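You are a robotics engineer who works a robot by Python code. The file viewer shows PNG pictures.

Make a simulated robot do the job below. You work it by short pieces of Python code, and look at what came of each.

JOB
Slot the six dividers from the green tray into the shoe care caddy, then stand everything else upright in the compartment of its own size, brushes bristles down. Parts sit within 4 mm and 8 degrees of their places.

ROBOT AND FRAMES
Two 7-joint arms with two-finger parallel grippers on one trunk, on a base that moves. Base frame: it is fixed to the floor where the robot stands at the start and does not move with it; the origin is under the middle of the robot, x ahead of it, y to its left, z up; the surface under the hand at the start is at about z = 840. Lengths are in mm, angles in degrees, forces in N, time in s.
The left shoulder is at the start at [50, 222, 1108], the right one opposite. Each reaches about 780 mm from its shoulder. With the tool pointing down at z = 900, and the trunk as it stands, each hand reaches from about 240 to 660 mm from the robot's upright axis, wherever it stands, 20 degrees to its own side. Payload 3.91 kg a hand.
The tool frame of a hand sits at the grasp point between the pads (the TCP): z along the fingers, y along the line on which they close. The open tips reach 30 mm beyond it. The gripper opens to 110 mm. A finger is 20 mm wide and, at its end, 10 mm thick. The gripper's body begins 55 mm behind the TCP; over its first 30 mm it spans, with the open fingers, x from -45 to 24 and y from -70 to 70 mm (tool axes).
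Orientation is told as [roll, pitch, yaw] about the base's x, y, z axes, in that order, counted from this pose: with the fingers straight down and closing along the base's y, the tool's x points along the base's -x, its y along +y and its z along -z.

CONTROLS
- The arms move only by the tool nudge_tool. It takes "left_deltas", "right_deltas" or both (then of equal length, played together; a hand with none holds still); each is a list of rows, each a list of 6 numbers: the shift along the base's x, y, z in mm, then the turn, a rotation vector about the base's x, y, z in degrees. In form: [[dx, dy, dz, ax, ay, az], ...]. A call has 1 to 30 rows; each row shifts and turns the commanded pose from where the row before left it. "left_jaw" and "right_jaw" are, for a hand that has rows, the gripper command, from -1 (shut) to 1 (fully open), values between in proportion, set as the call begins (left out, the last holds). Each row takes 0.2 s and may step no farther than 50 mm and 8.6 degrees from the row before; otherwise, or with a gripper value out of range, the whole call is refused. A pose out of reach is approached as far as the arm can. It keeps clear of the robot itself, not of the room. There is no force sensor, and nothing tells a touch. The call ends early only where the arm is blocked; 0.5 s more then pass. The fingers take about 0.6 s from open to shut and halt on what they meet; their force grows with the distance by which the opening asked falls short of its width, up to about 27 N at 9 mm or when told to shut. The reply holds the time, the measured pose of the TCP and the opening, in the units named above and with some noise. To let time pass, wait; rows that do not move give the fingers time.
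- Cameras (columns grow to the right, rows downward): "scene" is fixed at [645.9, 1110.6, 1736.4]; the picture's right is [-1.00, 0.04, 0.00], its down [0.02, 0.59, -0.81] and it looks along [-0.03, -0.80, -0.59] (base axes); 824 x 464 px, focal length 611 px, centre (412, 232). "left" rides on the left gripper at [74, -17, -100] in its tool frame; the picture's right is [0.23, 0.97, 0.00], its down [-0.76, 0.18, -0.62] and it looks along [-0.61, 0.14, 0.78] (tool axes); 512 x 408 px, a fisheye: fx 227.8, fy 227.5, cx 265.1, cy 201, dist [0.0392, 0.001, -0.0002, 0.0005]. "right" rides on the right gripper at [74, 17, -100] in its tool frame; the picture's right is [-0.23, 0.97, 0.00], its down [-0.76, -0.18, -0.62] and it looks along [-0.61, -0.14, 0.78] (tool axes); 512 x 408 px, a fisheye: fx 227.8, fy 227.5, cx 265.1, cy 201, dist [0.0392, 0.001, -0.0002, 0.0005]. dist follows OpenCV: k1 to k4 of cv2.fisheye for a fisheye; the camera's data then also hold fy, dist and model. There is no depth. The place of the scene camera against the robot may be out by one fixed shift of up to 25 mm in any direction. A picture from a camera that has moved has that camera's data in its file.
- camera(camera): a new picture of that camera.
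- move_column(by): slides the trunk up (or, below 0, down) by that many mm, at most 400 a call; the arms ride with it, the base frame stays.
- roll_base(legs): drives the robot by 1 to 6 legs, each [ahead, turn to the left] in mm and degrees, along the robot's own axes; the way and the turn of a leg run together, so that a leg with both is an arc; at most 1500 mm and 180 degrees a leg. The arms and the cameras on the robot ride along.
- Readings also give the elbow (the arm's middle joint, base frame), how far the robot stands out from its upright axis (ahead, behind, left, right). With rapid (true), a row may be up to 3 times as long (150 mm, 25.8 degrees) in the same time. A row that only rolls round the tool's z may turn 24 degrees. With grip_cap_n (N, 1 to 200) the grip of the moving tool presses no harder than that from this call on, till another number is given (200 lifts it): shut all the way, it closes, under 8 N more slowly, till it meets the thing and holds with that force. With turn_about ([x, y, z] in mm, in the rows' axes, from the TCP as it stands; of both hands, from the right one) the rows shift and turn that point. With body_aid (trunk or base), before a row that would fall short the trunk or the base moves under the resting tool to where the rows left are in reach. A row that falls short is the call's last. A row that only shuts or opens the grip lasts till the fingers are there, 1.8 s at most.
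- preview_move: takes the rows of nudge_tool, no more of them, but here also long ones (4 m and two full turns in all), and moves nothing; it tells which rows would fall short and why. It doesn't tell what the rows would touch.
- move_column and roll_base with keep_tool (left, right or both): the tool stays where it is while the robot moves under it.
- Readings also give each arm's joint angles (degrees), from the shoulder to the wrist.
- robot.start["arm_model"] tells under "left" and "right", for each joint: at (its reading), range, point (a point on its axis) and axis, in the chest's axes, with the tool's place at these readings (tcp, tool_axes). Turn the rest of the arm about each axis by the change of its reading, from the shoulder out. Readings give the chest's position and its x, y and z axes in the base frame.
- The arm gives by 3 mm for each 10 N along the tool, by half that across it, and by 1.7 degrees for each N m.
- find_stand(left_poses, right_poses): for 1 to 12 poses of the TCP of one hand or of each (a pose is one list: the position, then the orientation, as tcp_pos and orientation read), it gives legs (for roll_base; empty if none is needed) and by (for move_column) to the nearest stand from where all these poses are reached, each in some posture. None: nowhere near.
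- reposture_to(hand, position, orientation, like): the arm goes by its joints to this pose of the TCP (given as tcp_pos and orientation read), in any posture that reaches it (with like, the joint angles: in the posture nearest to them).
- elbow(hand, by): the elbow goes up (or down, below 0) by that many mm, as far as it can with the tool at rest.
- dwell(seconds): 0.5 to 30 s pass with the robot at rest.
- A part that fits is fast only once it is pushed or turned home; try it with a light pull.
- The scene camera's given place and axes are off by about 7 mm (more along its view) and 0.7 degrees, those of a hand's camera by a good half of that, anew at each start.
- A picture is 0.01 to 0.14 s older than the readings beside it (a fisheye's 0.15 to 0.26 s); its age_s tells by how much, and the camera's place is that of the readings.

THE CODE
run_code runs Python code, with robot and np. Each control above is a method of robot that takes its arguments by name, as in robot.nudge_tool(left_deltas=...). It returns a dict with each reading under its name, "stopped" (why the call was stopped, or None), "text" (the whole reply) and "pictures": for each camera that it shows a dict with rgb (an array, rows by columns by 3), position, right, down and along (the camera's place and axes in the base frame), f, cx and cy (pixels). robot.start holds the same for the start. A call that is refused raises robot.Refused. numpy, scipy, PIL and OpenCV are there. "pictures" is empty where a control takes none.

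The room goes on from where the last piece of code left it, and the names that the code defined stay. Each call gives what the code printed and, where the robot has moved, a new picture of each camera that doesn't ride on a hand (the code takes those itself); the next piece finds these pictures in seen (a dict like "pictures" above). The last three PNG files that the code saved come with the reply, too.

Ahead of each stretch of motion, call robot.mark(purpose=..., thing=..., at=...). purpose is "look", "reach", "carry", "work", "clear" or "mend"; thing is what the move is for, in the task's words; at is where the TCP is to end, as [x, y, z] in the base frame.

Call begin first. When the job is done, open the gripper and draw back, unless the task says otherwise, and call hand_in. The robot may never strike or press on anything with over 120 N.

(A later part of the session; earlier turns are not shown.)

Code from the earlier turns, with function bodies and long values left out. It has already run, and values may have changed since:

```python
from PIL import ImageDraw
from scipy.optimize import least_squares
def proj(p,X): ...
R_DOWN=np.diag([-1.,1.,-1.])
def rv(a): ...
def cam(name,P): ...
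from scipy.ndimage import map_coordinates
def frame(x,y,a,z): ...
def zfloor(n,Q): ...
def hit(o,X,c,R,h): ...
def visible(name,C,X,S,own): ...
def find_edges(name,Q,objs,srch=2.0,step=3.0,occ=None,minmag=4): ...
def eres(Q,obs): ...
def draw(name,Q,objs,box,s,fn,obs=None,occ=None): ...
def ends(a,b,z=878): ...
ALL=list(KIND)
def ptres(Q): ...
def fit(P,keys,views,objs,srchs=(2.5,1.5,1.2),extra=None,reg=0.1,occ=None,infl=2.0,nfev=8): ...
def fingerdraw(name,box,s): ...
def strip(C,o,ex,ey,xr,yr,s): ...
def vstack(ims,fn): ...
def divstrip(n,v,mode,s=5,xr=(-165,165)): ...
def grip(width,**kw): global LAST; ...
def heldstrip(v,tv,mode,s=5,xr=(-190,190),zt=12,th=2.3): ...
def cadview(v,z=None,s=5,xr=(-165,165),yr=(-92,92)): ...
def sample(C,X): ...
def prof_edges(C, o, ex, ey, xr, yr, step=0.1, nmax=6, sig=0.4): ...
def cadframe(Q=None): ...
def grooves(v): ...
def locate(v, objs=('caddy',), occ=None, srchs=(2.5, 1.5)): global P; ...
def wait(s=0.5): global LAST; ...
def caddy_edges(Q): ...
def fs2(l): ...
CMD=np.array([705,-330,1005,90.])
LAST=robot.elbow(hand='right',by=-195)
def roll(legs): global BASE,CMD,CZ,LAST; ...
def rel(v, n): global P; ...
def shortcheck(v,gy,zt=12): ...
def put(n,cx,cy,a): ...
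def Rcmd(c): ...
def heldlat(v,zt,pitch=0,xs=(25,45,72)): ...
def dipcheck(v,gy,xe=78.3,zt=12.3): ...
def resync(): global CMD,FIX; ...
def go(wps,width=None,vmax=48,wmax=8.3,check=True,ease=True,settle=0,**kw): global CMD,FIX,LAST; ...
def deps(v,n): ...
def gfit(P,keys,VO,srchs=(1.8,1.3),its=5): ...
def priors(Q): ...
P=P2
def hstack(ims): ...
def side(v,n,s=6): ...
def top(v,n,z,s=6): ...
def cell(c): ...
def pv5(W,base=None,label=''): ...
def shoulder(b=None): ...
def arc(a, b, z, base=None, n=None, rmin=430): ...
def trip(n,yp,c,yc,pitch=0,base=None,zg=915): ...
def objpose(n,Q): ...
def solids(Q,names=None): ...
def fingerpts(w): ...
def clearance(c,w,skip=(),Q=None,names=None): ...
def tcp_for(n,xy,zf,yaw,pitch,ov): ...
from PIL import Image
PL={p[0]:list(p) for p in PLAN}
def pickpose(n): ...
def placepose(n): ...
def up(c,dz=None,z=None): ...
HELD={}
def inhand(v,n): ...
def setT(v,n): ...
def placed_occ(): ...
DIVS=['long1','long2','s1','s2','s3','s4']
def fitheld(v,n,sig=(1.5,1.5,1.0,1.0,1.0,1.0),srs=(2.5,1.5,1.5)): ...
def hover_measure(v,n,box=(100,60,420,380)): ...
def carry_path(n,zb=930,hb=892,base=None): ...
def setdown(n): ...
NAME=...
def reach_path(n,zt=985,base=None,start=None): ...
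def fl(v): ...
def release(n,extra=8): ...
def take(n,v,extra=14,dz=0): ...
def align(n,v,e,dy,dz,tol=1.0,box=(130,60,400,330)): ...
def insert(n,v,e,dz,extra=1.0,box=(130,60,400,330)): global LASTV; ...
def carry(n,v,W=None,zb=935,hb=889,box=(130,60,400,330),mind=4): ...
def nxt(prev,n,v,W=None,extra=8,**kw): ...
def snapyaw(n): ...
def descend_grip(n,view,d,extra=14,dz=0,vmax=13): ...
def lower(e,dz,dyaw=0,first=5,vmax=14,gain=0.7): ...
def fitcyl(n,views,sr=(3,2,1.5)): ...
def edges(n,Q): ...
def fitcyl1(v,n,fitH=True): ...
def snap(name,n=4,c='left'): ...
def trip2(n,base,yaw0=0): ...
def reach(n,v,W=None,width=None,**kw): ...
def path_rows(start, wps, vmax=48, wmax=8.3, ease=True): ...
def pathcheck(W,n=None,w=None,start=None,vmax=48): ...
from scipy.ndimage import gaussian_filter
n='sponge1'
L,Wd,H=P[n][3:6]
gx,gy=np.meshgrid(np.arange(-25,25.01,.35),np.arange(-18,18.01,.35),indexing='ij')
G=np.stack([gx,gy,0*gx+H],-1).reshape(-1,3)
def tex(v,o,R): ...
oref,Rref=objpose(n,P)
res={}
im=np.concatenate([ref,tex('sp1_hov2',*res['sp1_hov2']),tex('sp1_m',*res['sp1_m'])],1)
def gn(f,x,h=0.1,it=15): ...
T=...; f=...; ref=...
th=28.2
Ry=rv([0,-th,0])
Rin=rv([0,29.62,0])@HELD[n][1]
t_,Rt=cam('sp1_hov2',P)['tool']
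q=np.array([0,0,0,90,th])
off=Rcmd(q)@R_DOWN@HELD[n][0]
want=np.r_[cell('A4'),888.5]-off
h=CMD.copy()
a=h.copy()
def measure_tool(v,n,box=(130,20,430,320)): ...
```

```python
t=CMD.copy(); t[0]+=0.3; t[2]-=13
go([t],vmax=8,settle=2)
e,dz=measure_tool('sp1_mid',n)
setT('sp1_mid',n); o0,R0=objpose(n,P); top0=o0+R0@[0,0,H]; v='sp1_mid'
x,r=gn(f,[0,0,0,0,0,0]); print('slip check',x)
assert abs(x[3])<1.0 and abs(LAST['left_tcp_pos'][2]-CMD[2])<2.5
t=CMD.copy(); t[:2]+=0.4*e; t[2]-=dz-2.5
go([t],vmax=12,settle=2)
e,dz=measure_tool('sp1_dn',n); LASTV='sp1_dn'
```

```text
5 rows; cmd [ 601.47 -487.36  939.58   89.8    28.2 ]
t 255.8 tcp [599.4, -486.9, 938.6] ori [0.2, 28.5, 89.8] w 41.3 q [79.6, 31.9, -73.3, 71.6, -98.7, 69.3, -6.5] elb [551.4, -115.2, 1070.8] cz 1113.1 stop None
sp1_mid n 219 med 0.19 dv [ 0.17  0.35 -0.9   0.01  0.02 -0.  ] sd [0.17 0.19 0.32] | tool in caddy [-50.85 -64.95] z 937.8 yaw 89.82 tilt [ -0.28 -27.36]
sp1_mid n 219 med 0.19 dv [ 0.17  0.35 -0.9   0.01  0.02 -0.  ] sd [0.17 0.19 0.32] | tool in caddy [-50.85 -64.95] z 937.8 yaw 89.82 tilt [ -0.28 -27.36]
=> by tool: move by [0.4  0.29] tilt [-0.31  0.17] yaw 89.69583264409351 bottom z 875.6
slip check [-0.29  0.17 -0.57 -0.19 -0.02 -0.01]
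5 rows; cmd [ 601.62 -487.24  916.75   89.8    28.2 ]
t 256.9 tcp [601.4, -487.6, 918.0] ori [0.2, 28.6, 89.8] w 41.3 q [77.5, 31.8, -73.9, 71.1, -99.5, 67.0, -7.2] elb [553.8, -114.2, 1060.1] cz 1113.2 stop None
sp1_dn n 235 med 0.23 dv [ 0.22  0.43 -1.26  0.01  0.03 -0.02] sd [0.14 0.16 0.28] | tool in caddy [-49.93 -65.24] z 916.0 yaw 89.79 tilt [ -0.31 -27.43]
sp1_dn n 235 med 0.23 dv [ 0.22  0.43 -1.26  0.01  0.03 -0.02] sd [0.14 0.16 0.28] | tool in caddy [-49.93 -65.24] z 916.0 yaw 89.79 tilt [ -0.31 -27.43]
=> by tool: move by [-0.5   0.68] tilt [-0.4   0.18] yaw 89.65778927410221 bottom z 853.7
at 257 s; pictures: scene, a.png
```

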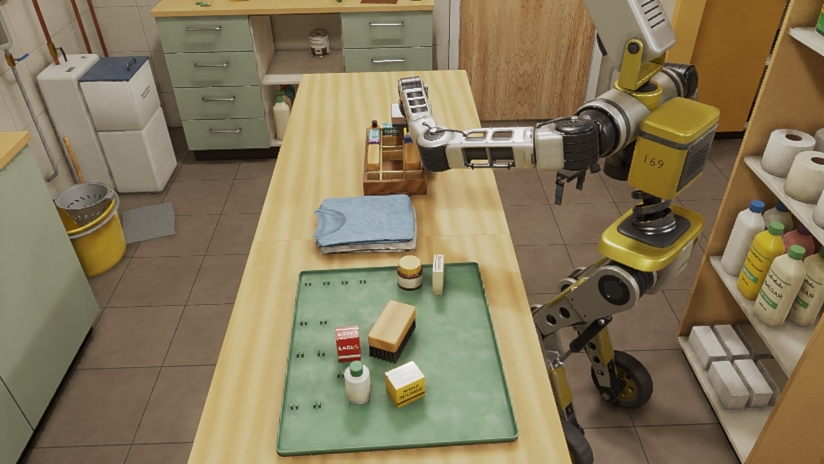

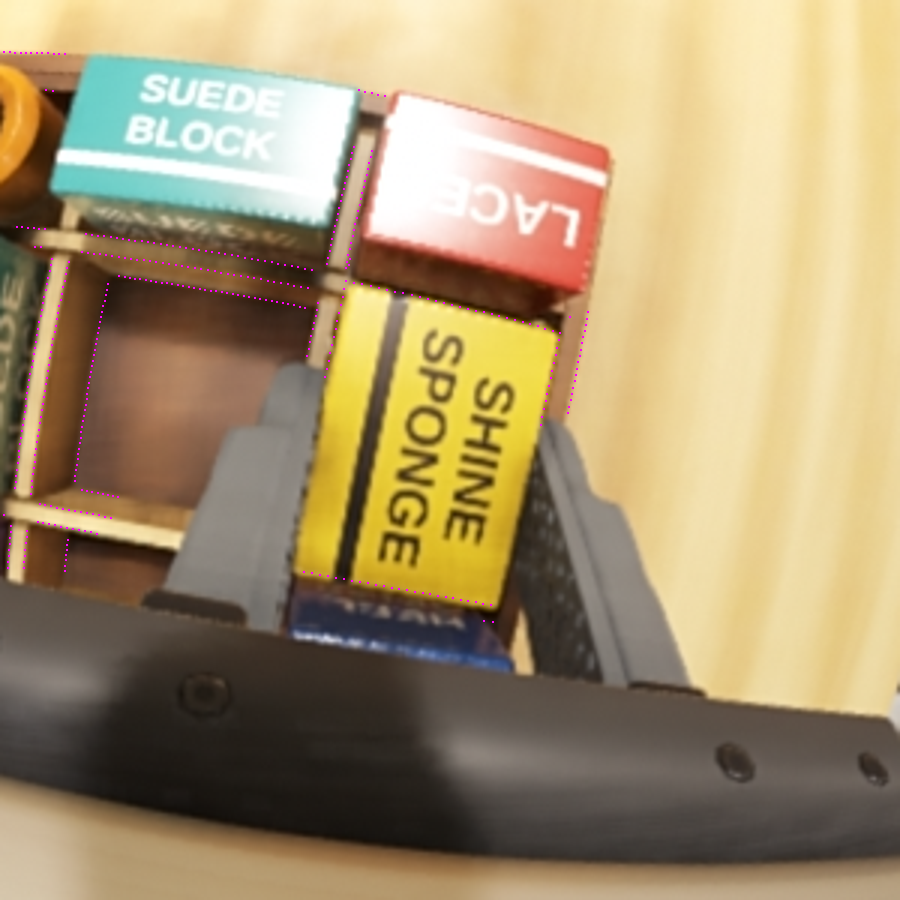

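```python
def nn(W): return [w for w in W if w is not None]
def carry_path(n,zb=935,hb=889,base=None):
    q=placepose(n); off=Rcmd(q)@R_DOWN@HELD[n][0]
    h=q.copy(); h[:2]=cell(PL[n][1])-off[:2]; h[2]=hb-off[2]
    zt=zb-off[2]
    a=up(CMD,z=max(CMD[2]+45,zt-15)); b=up(h,z=zt-5)
    return [a]+arc(a,b,zt,base)+[b,None,h]
def carry(n,v,W=None,zb=935,hb=889,box=(130,60,400,330),mind=4):
    W=W or carry_path(n,zb=zb,hb=hb); print(np.round(nn(W)).tolist())
    o=pathcheck(W,n); assert not o or o[0][1]>mind
    robot.mark(purpose='carry',thing=NAME[n],at=fl(placepose(n)))
    go(W,settle=3); return hover_measure(v,n,box)
PL['jar']=['jar','B4',45,-45,-12,47.5,11]
print(clearance(pickpose('jar'),62,skip=['jar']))
d=nxt('sponge1','jar','jar_pre')
```

```text
[('wax', 2.9), ('bigbrush', 93.8), ('laces2', 192.6)]
jar every row is in reach
release clearance [('caddy', 1.0), ('long1', 4.8), ('heel', 8.5)]
t 257.5 tcp [601.5, -487.6, 918.0] ori [0.3, 28.1, 89.8] w 50.1 q [77.7, 31.5, -74.0, 70.6, -99.4, 67.5, -7.3] elb [550.6, -113.7, 1063.9] cz 1113.1 stop None
path clearance [('sponge1', 3.0), ('heel', 10.9), ('laces1', 23.0), ('suede2', 24.2)]
[[602.0, -487.0, 962.0, 90.0, 28.0], [621.0, -281.0, 985.0, 79.0, 18.0], [684.0, -161.0, 985.0, 67.0, 8.0], [688.0, -27.0, 985.0, 56.0, -2.0], [619.0, 85.0, 968.0, 45.0, -12.0], [619.0, 85.0, 952.0, 45.0, -12.0]]
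18 rows; cmd [619.4  85.4 952.   45.  -12. ]
t 261.4 tcp [618.2, 84.4, 949.9] ori [0.1, -11.9, 44.9] w 49.7 q [81.4, 119.2, -79.7, 119.6, -97.0, 90.9, -87.9] elb [379.5, 253.9, 1133.0] cz 1110.1 stop None
jar 67 [623.   89.    0.   56.   56.   55.5] [624.69  89.82   0.    56.    56.    54.07] [0.25 0.27 0.49]
at 261 s; pictures: scene, a.png
```

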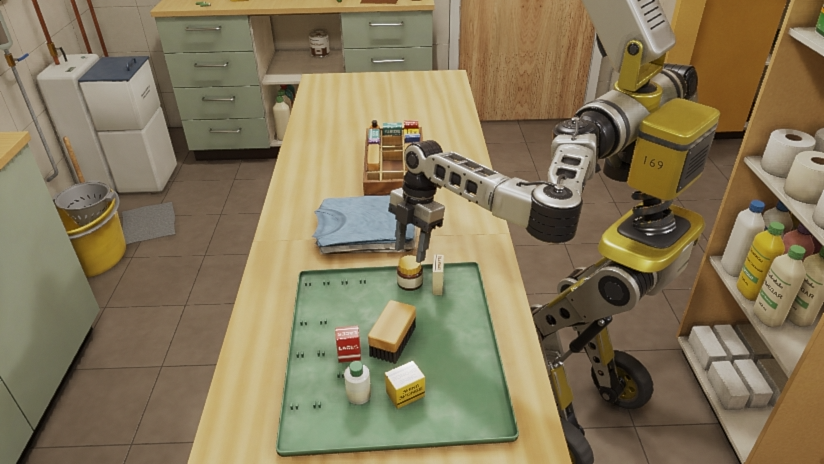

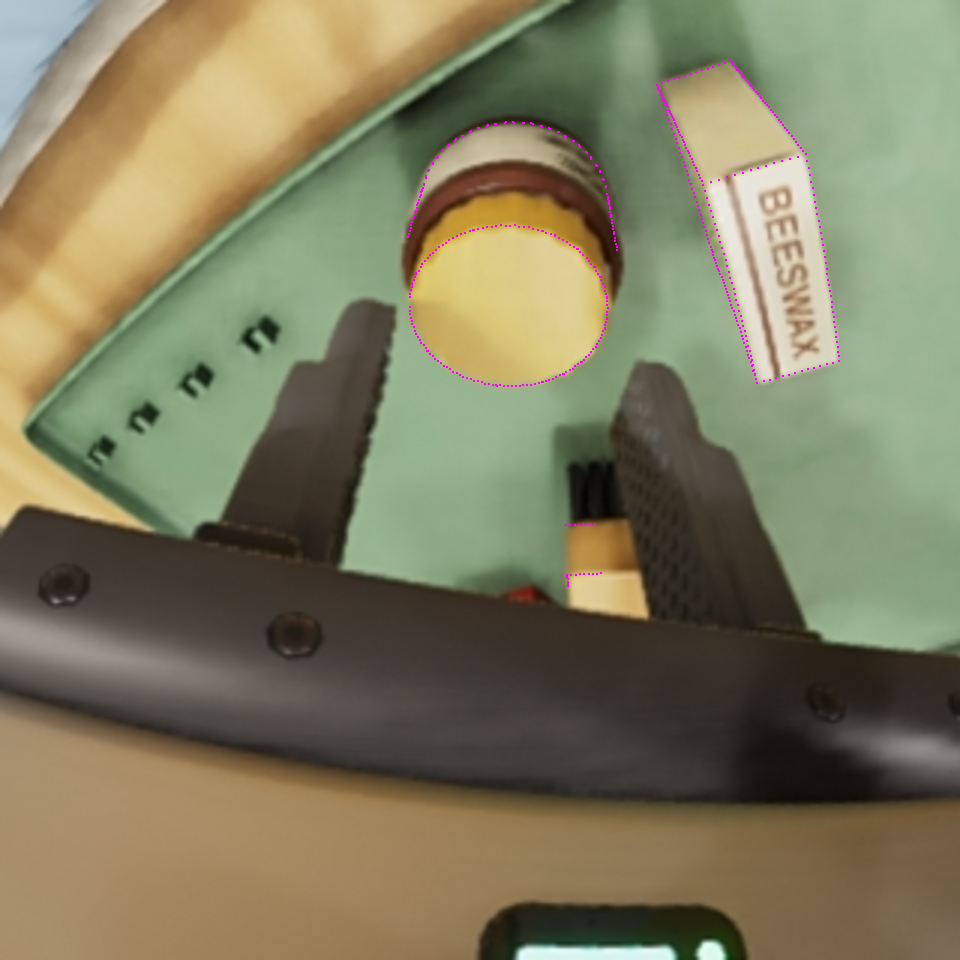

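```python
P['jar'][5]=54.5; P['jar'][:2]=[624.5,89.6]
PL['jar'][2]=35
def descend_grip(n,view,d,extra=14,dz=0,vmax=13):
    _,c,yp,yc,pit,w,ov=PL[n]
    tt,Rt=cam(view,P)['tool']; g=pickpose(n)
    tgt=CMD.copy(); tgt[:3]+=g[:3]-tt; tgt[2]+=dz; tgt[3]=g[3]
    cl=clearance(g,min(110,w+extra),skip=[n]); print('clearance',cl,'target',tgt); assert cl[0][1]>5
    mid=tgt.copy(); mid[2]=CMD[2]-0.4*(CMD[2]-tgt[2])
    go([mid,tgt],width=min(110,w+extra),vmax=vmax)
descend_grip('jar','jar_pre',None,extra=13)
r=grip(0); snap('jar_g'); fitcyl1('jar_g','jar')
draw('jar_g',P,['jar'],(200,70,400,270),5,'/tmp/a.png',occ=['jar'])
```

```text
clearance [('wax', 8.2), ('bigbrush', 87.2), ('laces2', 180.1)] target [620.58  87.46 917.08  35.   -12.  ]
5 rows; cmd [620.58  87.46 917.08  35.   -12.  ]
t 262.8 tcp [620.9, 87.0, 916.2] ori [0.1, -12.0, 34.9] w 60.2 q [83.0, 120.4, -88.5, 120.1, -101.2, 82.6, -97.6] elb [375.1, 258.9, 1130.4] cz 1113.4 stop None
t 263.8 tcp [620.9, 87.1, 916.9] ori [0.1, -12.0, 34.9] w 47.0 q [82.9, 120.4, -88.3, 120.0, -101.1, 82.7, -97.7] elb [375.1, 258.9, 1130.4] cz 1113.4 stop None
jar 60 [624.5  89.6   0.   56.   56.   54.5] [623.92  90.7    0.    56.    56.    55.06] [0.34 0.33 0.54]
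at 264 s; pictures: scene, a.png
```

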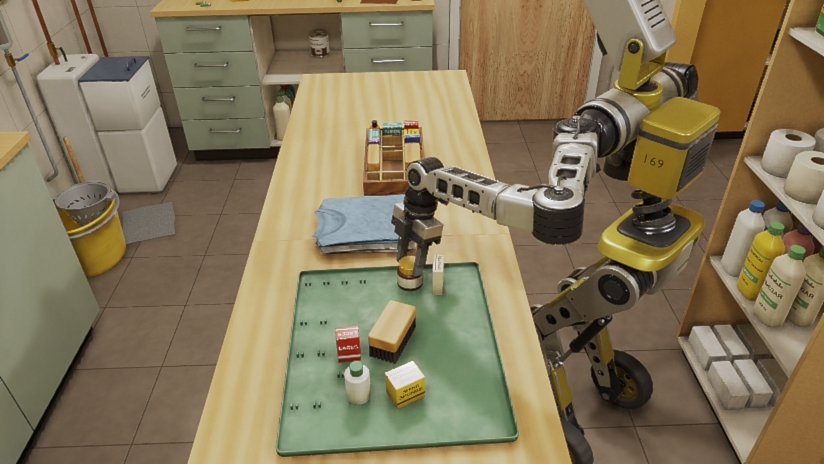

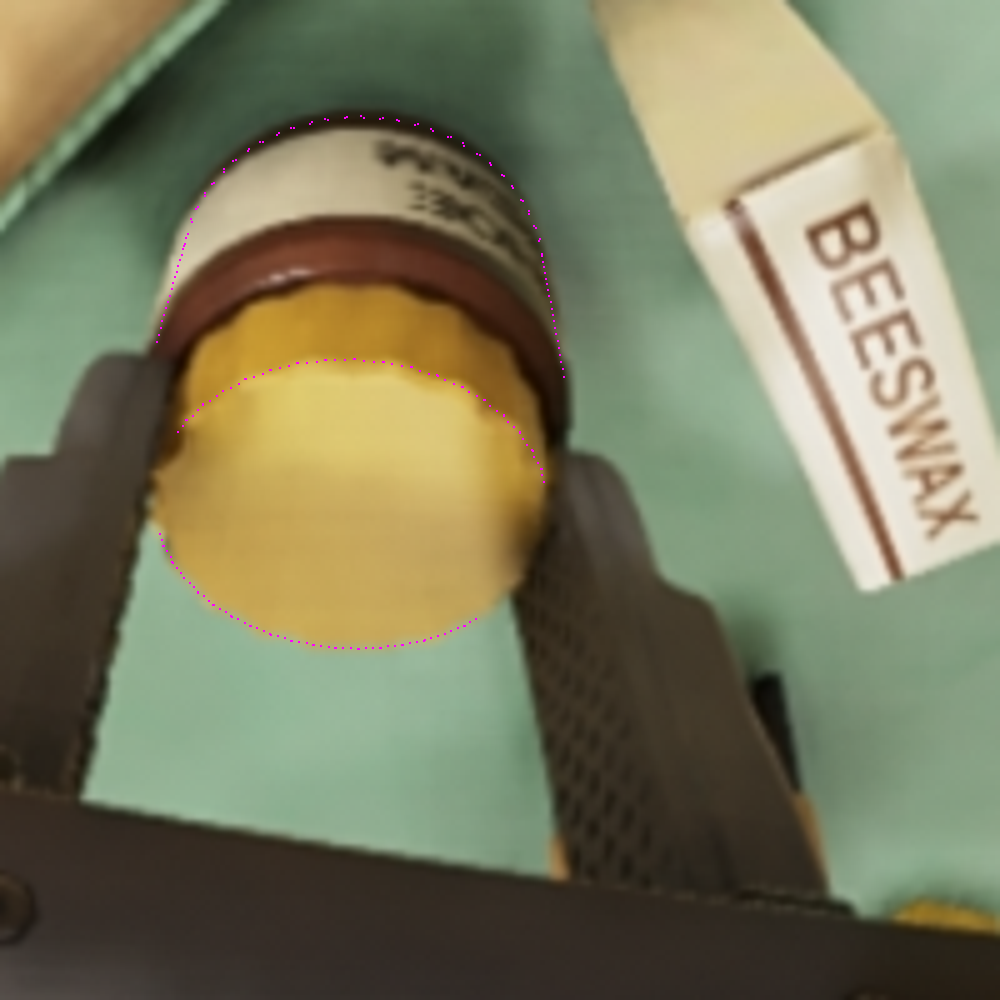

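```python
t_,Rt=cam('jar_g',P)['tool']; o,R=objpose('jar',P); b=Rt.T@(o-t_); print(b); b[1]=0.2; HELD['jar']=(b,Rt.T@R)
e,dy,dz=carry('jar','jar_hov',zb=936,hb=888,box=(150,40,430,320))
```

```text
[10.89  0.68 73.87]
[[621.0, 87.0, 996.0, 35.0, -12.0], [699.0, -19.0, 1011.0, 15.0, -12.0], [689.0, -147.0, 1011.0, -5.0, -12.0], [641.0, -269.0, 1011.0, -25.0, -12.0], [654.0, -495.0, 1006.0, -45.0, -12.0], [654.0, -495.0, 963.0, -45.0, -12.0]]
path clearance [('sponge1', 7.4), ('suede2', 8.4), ('suede1', 8.9), ('heel', 13.3)]
22 rows; cmd [ 654.2  -495.08  962.52  -45.    -12.  ]
t 268.3 tcp [655.5, -494.2, 961.9] ori [-0.3, -12.1, -44.8] w 47.0 q [88.6, 12.1, -73.8, 35.7, -108.5, 87.0, -156.1] elb [505.4, -206.4, 1111.4] cz 1113.2 stop None
jar_hov n 389 med 0.14 dv [-0.45 -0.55 -0.29  0.11 -0.01  0.01] sd [0.16 0.16 0.22] | tool in caddy [  3.05 -74.17] z 961.8 yaw -44.75 tilt [ 8.28 -8.52]
jar_hov n 390 med 0.14 dv [-0.45 -0.55 -0.29  0.11 -0.01  0.01] sd [0.16 0.15 0.22] | tool in caddy [  3.05 -74.18] z 961.8 yaw -44.75 tilt [ 8.28 -8.52]
jar held fit n 66 med 0.30 change [-1.   -0.28  0.67 -0.7   0.86 -0.  ] sd [0.43 0.44 0.46 0.44 0.37 1.  ]
=> move by [0.9 0.6] yaw by 0.00 tilt [-0.89  1.12] bottom z 888.0 down 37.7
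at 268 s; pictures: scene, a.png
```

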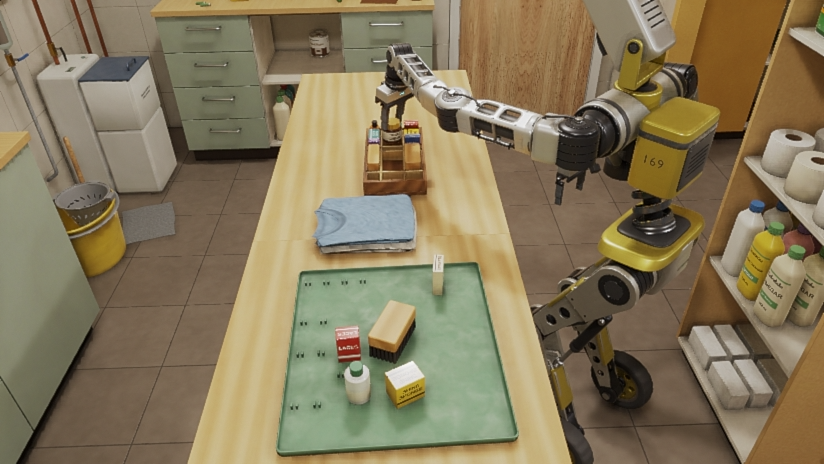

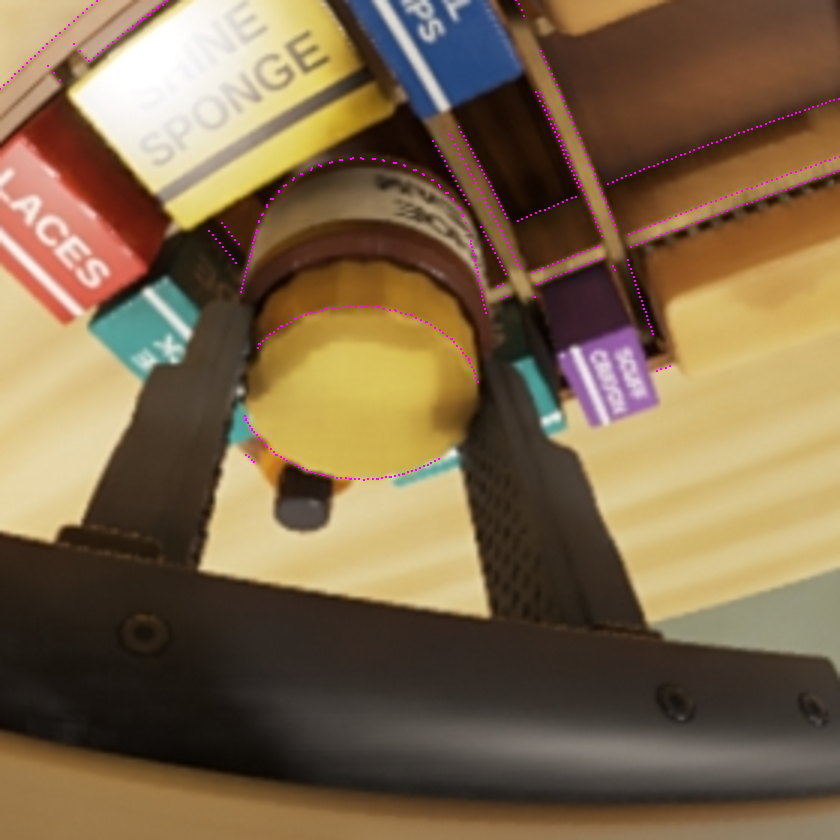

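```python
tt=cam('jar_hov',P)['tool'][0]
print(clearance(np.r_[tt+[0.4,0.45,-37.3],CMD[3:]],47,skip=['jar']))
e,dy,dz=insert('jar','jar_dn',np.array([0.3,0.5]),37.2,extra=0.5,box=(150,40,430,320))
```

```text
[('suede1', 4.2), ('suede2', 4.4), ('sponge1', 4.9)]
6 rows; cmd [ 654.35 -494.83  924.82  -45.    -12.  ]
t 269.6 tcp [655.8, -494.9, 925.9] ori [-0.2, -12.1, -44.9] w 47.0 q [85.0, 12.9, -74.8, 37.2, -109.1, 83.6, -155.1] elb [508.3, -204.6, 1089.3] cz 1113.2 stop None
jar_dn n 371 med 0.10 dv [-1.08  0.58 -0.9   0.03 -0.   -0.01] sd [0.1  0.1  0.16] | tool in caddy [  2.68 -73.39] z 925.3 yaw -44.86 tilt [ 8.35 -8.55]
jar_dn n 371 med 0.10 dv [-1.08  0.57 -0.89  0.03 -0.   -0.01] sd [0.1  0.11 0.16] | tool in caddy [  2.68 -73.4 ] z 925.3 yaw -44.86 tilt [ 8.35 -8.55]
jar held fit n 47 med 0.26 change [ 0.54 -0.07  0.4  -0.44 -0.33 -0.  ] sd [0.83 0.84 0.63 0.67 0.54 1.  ]
=> move by [-0.38 -0.37] yaw by 0.00 tilt [-0.64 -0.16] bottom z 851.2 down 1.0
at 270 s; pictures: scene, a.png
```

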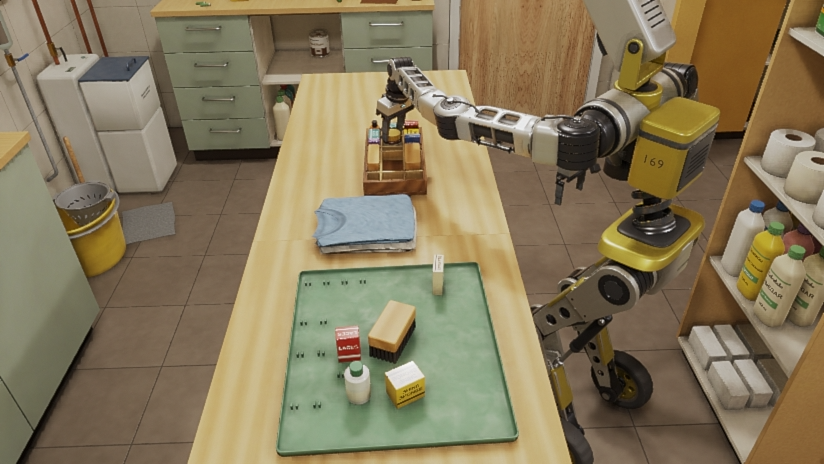

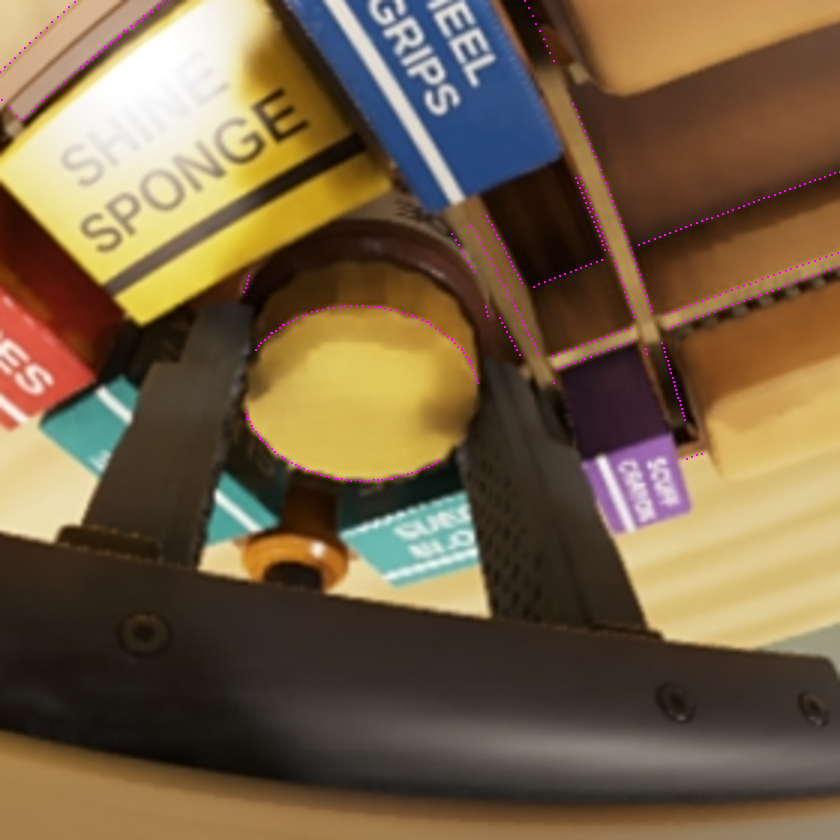

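```python
PL['bigbrush']=['bigbrush','B2',156.5,180,0,106,16]
print(clearance(pickpose('bigbrush'),110,skip=['bigbrush']),clearance(placepose('bigbrush'),110,skip=['bigbrush']))
W=reach_path('bigbrush'); g=pickpose('bigbrush'); q=placepose('bigbrush'); a=up(g,z=985); b=up(q,z=995)
assert pv5(W+[g,a]+arc(a,b,1000)+[b,q],label='trip')
release('jar',extra=5.5)
pathcheck(W[:1],None,53)
go(W[:1],vmax=30)
pathcheck(W[1:],None,110)
d=reach('bigbrush','big_pre',W[1:],width=110)
```

```text
[('laces2', 24.9), ('green', 47.9), ('sponge2', 49.7)] [('s3', 9.0), ('s4', 9.0), ('jar', 20.3)]
trip every row is in reach
release clearance [('sponge1', 2.1), ('suede2', 2.6), ('suede1', 2.9)]
t 270.2 tcp [654.9, -493.7, 923.7] ori [-0.2, -12.1, -44.9] w 53.1 q [84.9, 12.9, -74.8, 37.3, -109.2, 83.5, -155.1] elb [508.3, -204.6, 1089.3] cz 1113.2 stop None
path clearance [('jar', 1.6), ('suede2', 2.2), ('suede1', 3.0), ('sponge1', 3.4)]
3 rows; cmd [ 654.35 -494.83  962.    -45.    -12.  ]
t 271.2 tcp [653.8, -493.8, 962.5] ori [-0.2, -12.1, -44.9] w 53.1 q [88.7, 12.7, -74.3, 36.9, -108.1, 87.1, -155.4] elb [507.1, -204.2, 1110.1] cz 1113.2 stop None
path clearance [('laces1', 17.8), ('heel', 20.1), ('purple', 21.6), ('narrowbrush', 26.9)]
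[[657.0, -237.0, 985.0, 5.0, -9.0], [703.0, -79.0, 985.0, 56.0, -6.0], [694.0, 85.0, 985.0, 106.0, -3.0], [661.0, 260.0, 968.0, 156.0, 0.0], [661.0, 260.0, 952.0, 156.0, 0.0]]
28 rows; cmd [661.4 260.3 952.  156.5   0. ]
t 276.9 tcp [660.0, 262.6, 951.8] ori [0.1, -0.1, 156.4] w 110.0 q [78.7, 121.3, -81.5, 77.1, -84.0, 90.3, -20.8] elb [373.4, 256.2, 1139.6] cz 1109.5 stop None
bigbrush n 168 med 0.40 was [661.4  260.3   66.48] now [661.32 258.7   66.53] sd [0.11 0.19 0.18] | obj - tool [ 1.65 -3.84] tool z 952.3 yaw 156.47
at 277 s; pictures: scene, a.png
```

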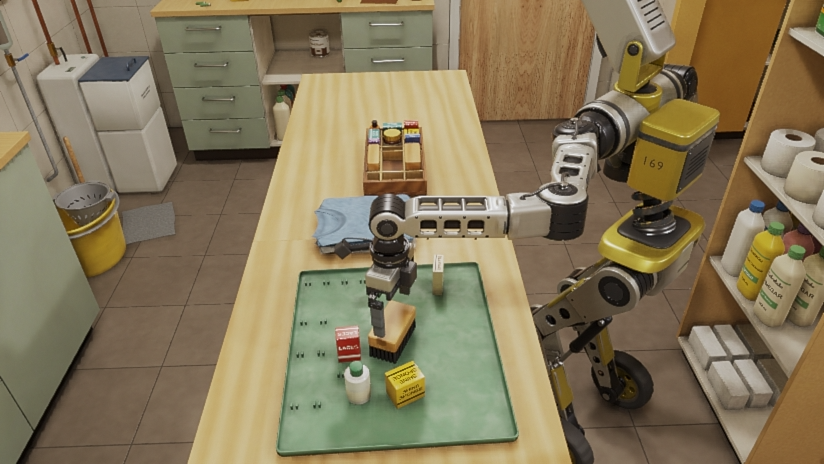

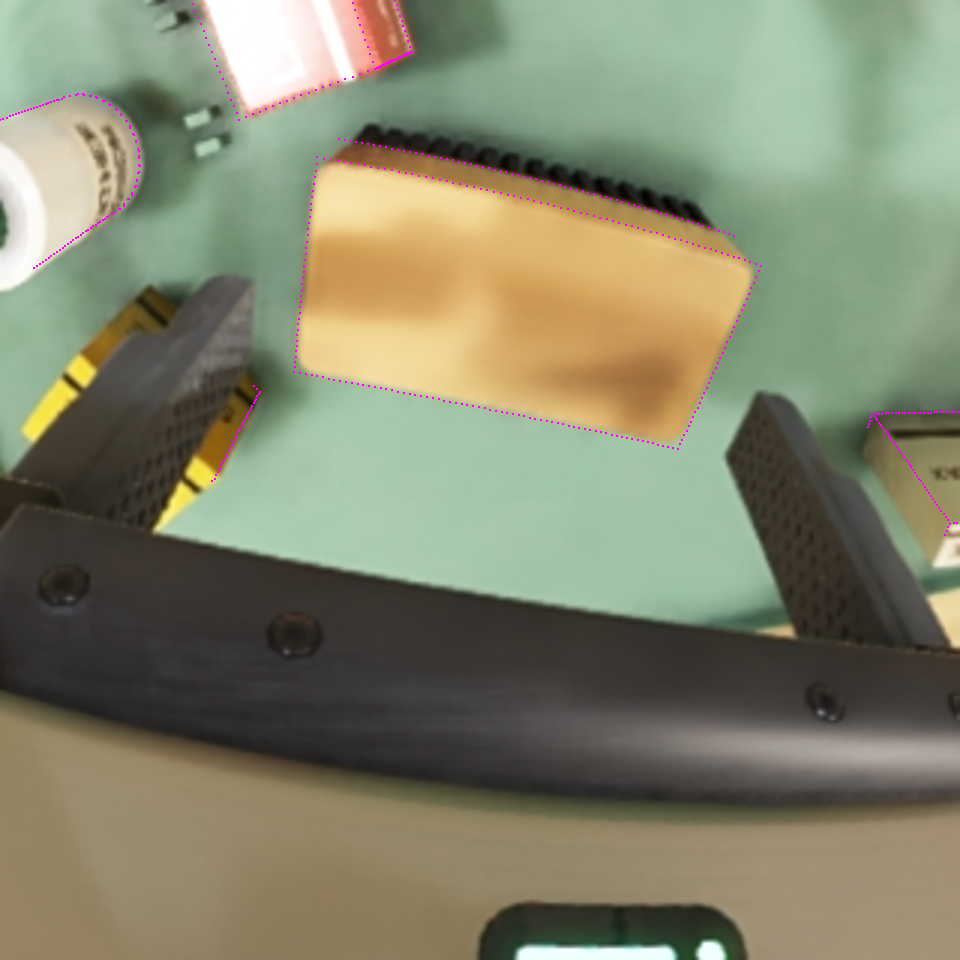

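```python
tt,Rt=cam('big_pre',P)['tool']
t=CMD.copy(); t[:2]+=0.85*d; t[2]+=931.5-tt[2]
m=t.copy(); m[2]=CMD[2]-8
go([m,t],vmax=12,settle=3)
snap('big_pre2'); d=rel('big_pre2','bigbrush'); tt,Rt=cam('big_pre2',P)['tool']; print('in tool',Rt[:2,:2].T@d)
im=draw('big_pre2',P,['bigbrush','laces2','green'],(130,60,420,260),5,None,occ=ALL)
C=cam('big_pre2',P); dr=ImageDraw.Draw(im)
for sgn in (1,-1):
    for zz in (30,):
        for u,v_ in (proj(C,tt+np.array([[x,sgn*55,zz] for x in np.linspace(-10,10,15)])@Rt.T)+.5-[130,60])*5: dr.ellipse([u-1,v_-1,u+1,v_+1],fill=(0,255,255))
im.save('/tmp/a.png')
```

```text
6 rows; cmd [662.81 257.04 931.16 156.5    0.  ]
t 278.2 tcp [663.4, 257.0, 930.7] ori [0.0, -0.1, 156.3] w 110.0 q [80.5, 120.7, -86.0, 78.0, -84.4, 87.0, -19.7] elb [376.4, 258.0, 1135.9] cz 1111.0 stop None
bigbrush n 170 med 0.23 was [661.32 258.7   66.53] now [662.27 260.52  66.47] sd [0.1  0.17 0.15] | obj - tool [-0.52  2.77] tool z 930.2 yaw 156.30
in tool [-1.59 -2.33]
at 278 s; pictures: scene, a.png
```

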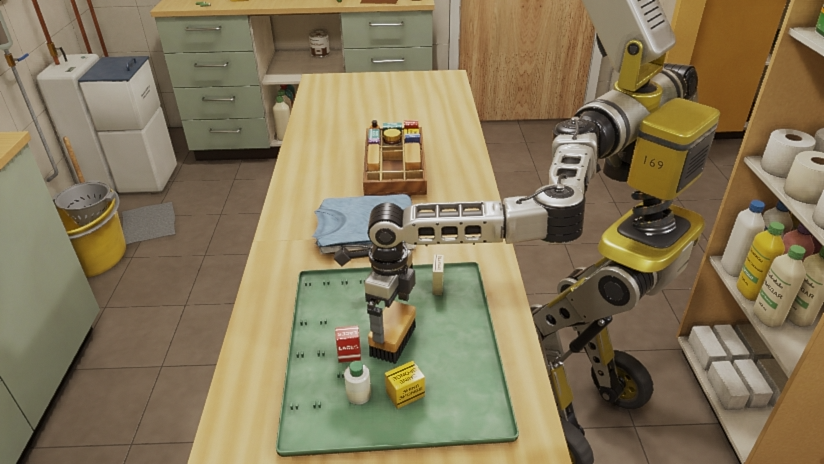

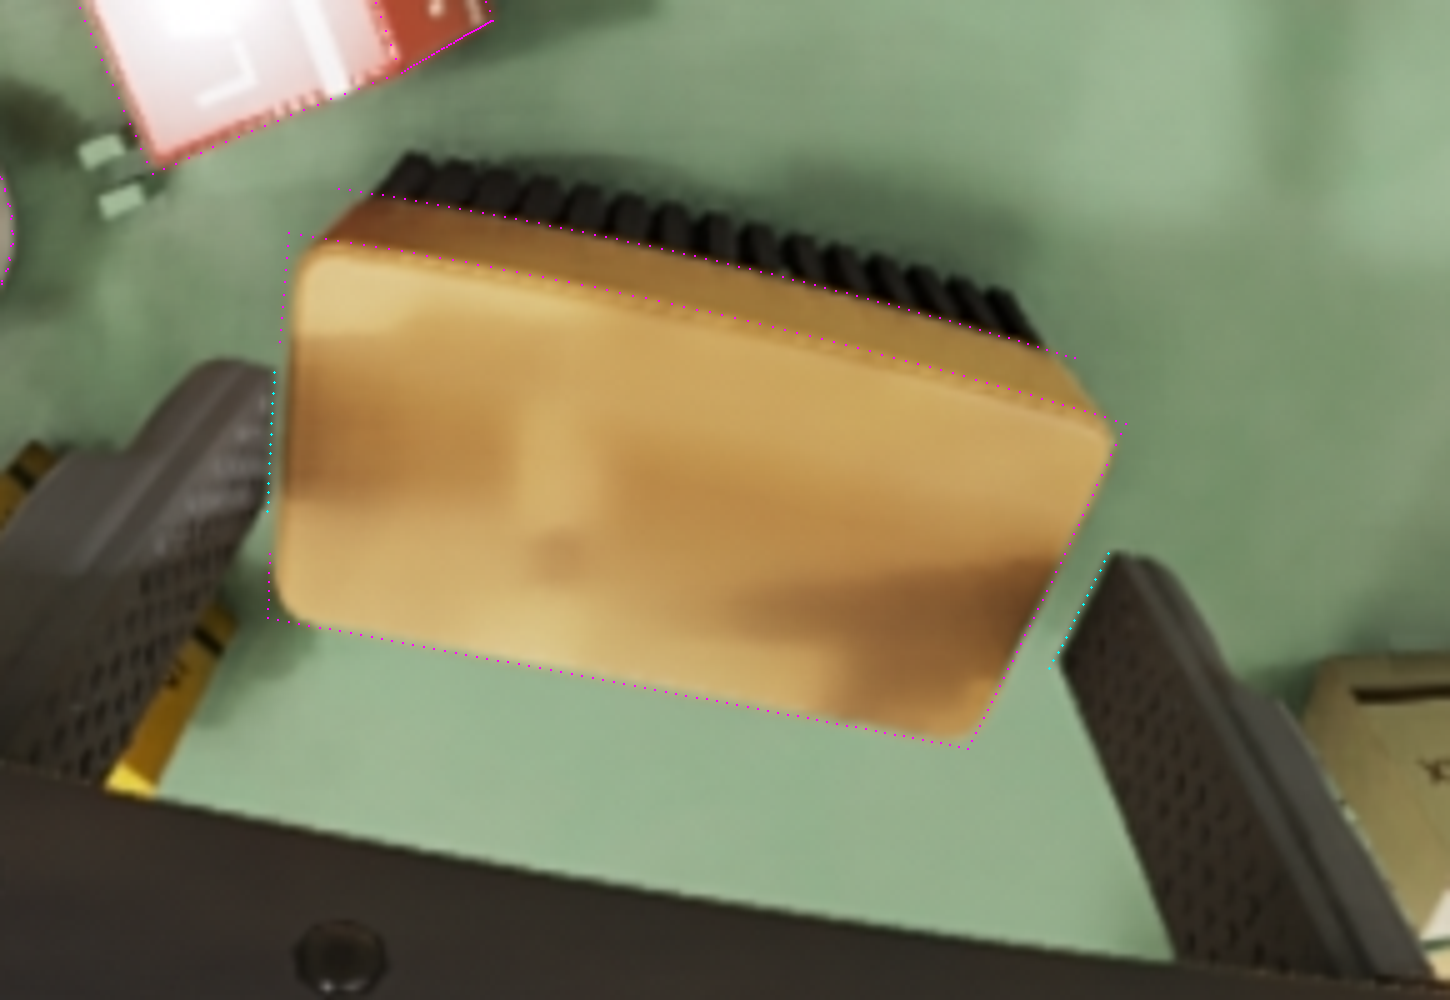

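```python
t=CMD.copy(); t[:2]+=[-0.3,1.4]; m=t.copy(); m[2]-=1; t[2]=CMD[2]-(tt[2]-pickpose('bigbrush')[2])
r=go([m,t],vmax=6)
assert r['left_tcp_pos'][2]-CMD[2]<3
r=grip(0); n='bigbrush'; P[n][3]=106.0
snap('big_g'); inhand('big_g',n); snapyaw(n)
draw('big_g',P,[n],(130,60,440,280),4,'/tmp/a.png',occ=ALL)
```

```text
5 rows; cmd [662.51 258.44 912.51 156.5    0.  ]
t 279.7 tcp [662.4, 258.7, 911.4] ori [0.1, -0.1, 156.3] w 110.0 q [82.0, 120.3, -90.0, 77.5, -84.5, 84.2, -20.1] elb [375.6, 256.9, 1129.3] cz 1111.1 stop None
t 280.6 tcp [662.4, 258.4, 911.5] ori [0.1, 0.0, 156.3] w 106.0 q [82.0, 120.2, -90.0, 77.6, -84.5, 84.2, -20.1] elb [375.6, 256.9, 1129.3] cz 1111.0 stop None
bigbrush n 179 med 0.18 was [662.27 260.52  66.47] now [660.83 259.03  66.48] sd [0.11 0.23 0.12] | obj - tool [-1.94  0.32] tool z 912.6 yaw 156.33
in hand [-1.93  0.42 69.8 ]
at 281 s; pictures: scene, a.png
```

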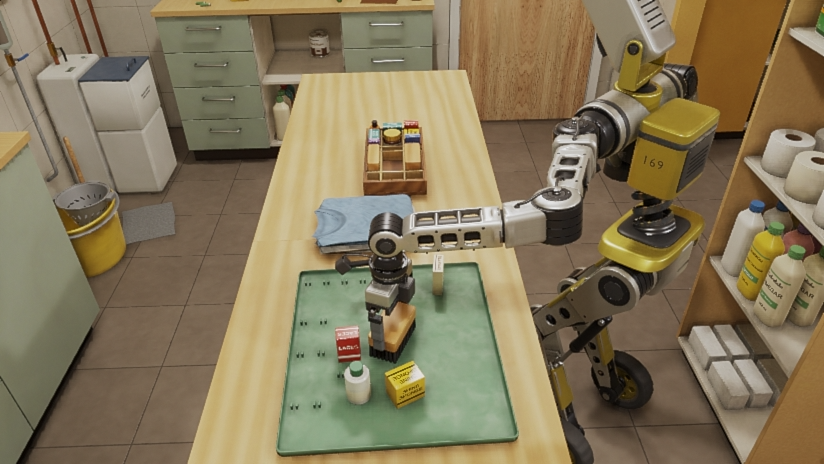

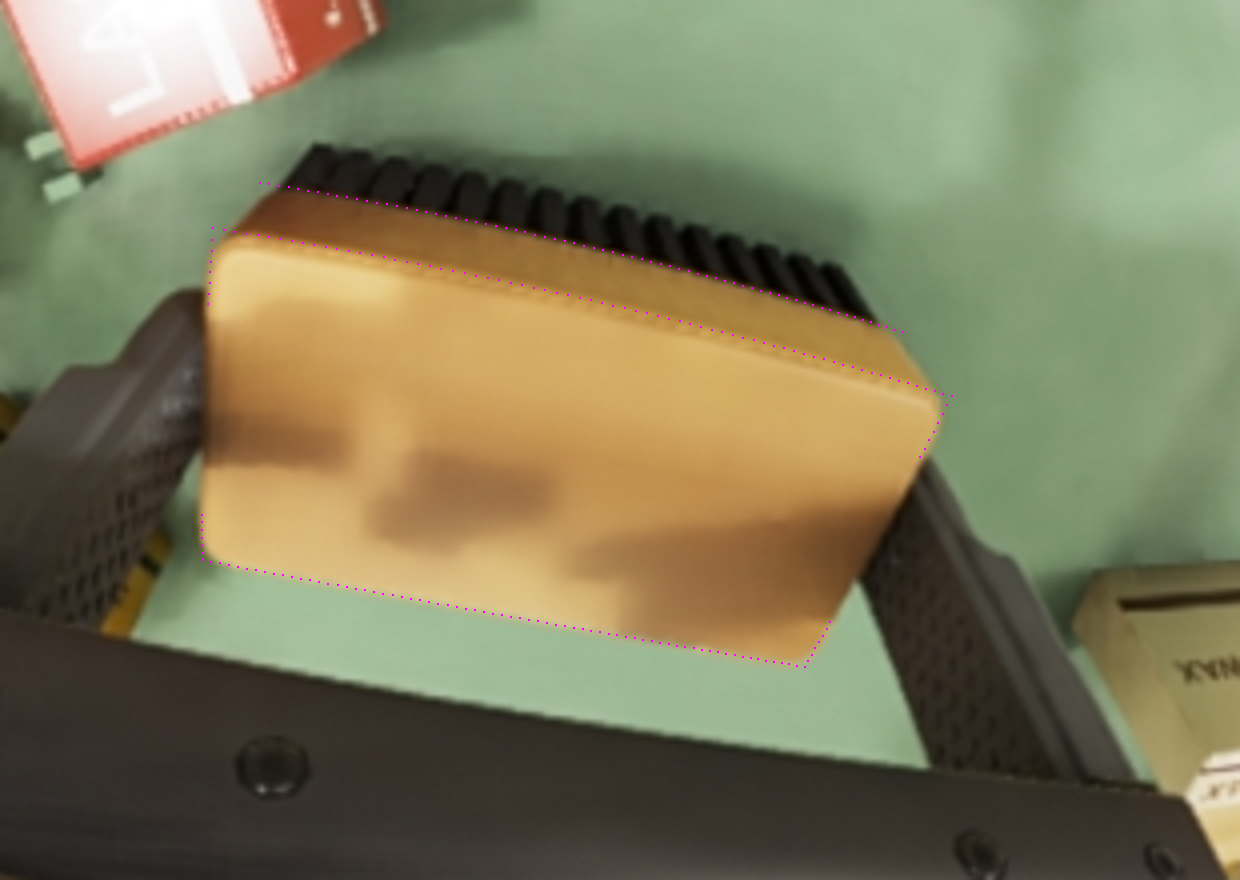

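```python
HELD[n]=(np.array([-1.7,0.1,69.3]),HELD[n][1])
e,dy,dz=carry('bigbrush','big_hov',zb=935,hb=888.5,box=(100,30,460,310))
```

```text
[[663.0, 258.0, 989.0, 156.0, 0.0], [690.0, 98.0, 1004.0, 162.0, 0.0], [706.0, -49.0, 1004.0, 168.0, 0.0], [672.0, -193.0, 1004.0, 174.0, 0.0], [659.0, -381.0, 999.0, 180.0, 0.0], [659.0, -381.0, 958.0, 180.0, 0.0]]
path clearance [('brownbrush', 5.5), ('narrowbrush', 8.0), ('heel', 10.7), ('purple', 11.3)]
23 rows; cmd [ 659.43 -380.77  957.8   180.      0.  ]
t 285.3 tcp [659.7, -381.0, 956.3] ori [0.1, 0.1, 179.9] w 106.0 q [86.5, 32.2, -75.0, 59.6, -99.4, 99.6, 72.5] elb [557.8, -116.1, 1100.7] cz 1112.7 stop None
big_hov n 277 med 0.16 dv [ 0.02  0.54  0.73  0.02 -0.   -0.06] sd [0.14 0.25 0.24] | tool in caddy [ 7.45 41.4 ] z 957.0 yaw 179.85 tilt [ 0.13 -0.1 ]
big_hov n 276 med 0.16 dv [ 0.03  0.54  0.74  0.02  0.   -0.06] sd [0.14 0.25 0.24] | tool in caddy [ 7.45 41.4 ] z 957.0 yaw 179.85 tilt [ 0.13 -0.1 ]
bigbrush held fit n 173 med 0.11 change [-0.38 -0.44 -0.2  -0.28  0.33  0.13] sd [0.27 0.35 0.32 0.49 0.23 0.22]
=> move by [ 0.67 -0.55] yaw by 0.03 tilt [-0.37  0.21] bottom z 887.5 down 37.3
at 285 s; pictures: scene, a.png
```

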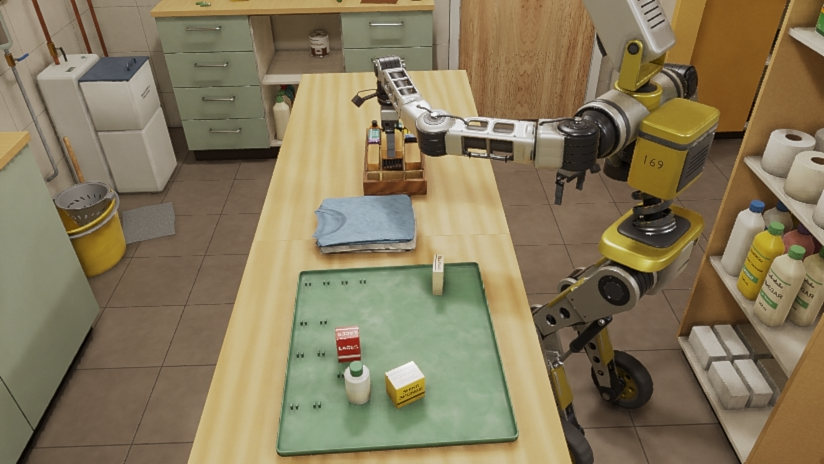

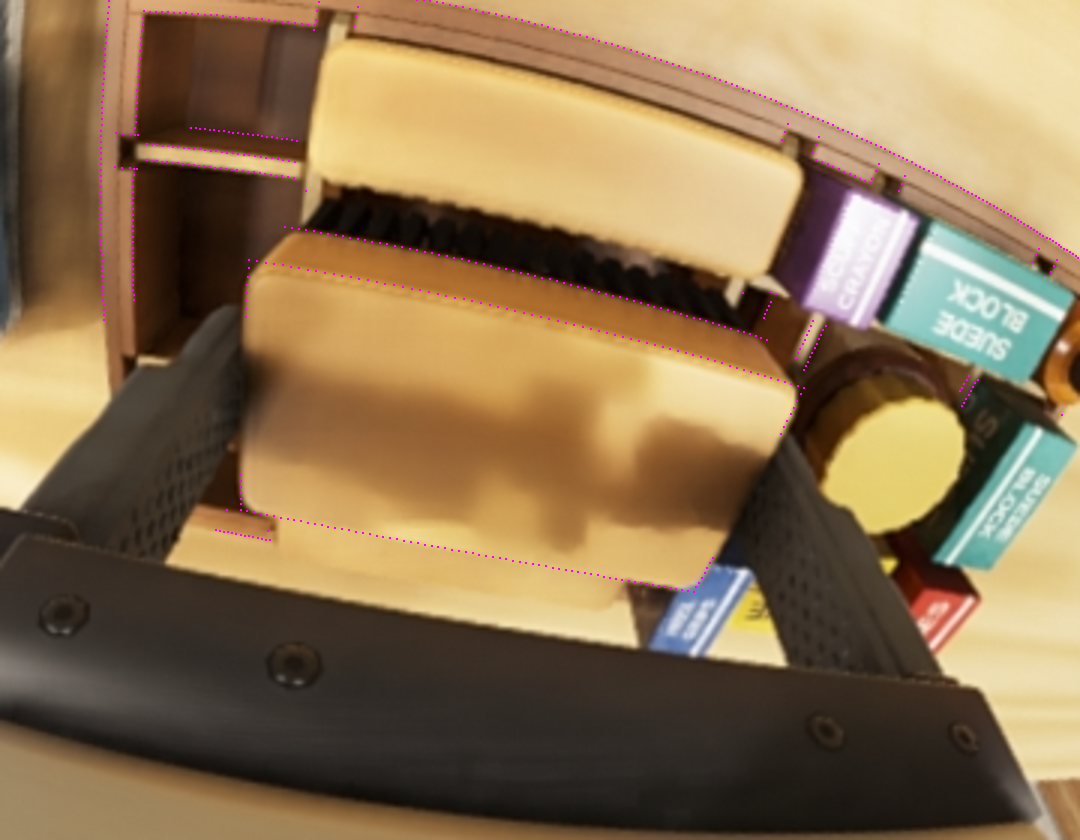

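```python
e,dy,dz=insert('bigbrush','big_dn',np.array([0.2,-0.7]),dz,extra=0.5,box=(100,30,460,310))
```

```text
6 rows; cmd [ 659.53 -381.12  920.04  180.      0.  ]
t 286.6 tcp [660.8, -381.0, 919.9] ori [0.1, 0.1, 179.9] w 106.0 q [82.9, 32.5, -75.8, 59.9, -100.5, 95.8, 72.5] elb [555.4, -110.3, 1083.5] cz 1112.7 stop None
big_dn n 308 med 0.12 dv [-0.89  0.06  0.09  0.01  0.01 -0.08] sd [0.08 0.2  0.18] | tool in caddy [ 7.67 41.05] z 920.3 yaw 179.85 tilt [ 0.16 -0.05]
big_dn n 308 med 0.12 dv [-0.89  0.06  0.09  0.01  0.01 -0.08] sd [0.08 0.2  0.18] | tool in caddy [ 7.67 41.05] z 920.3 yaw 179.85 tilt [ 0.16 -0.05]
bigbrush held fit n 126 med 0.11 change [ 0.25 -0.4   0.28 -0.11 -0.24  0.14] sd [0.5  0.32 0.38 0.43 0.35 0.23]
=> move by [-0.21 -0.29] yaw by 0.01 tilt [-0.16 -0.39] bottom z 851.3 down 1.1
at 287 s; pictures: scene, a.png
```

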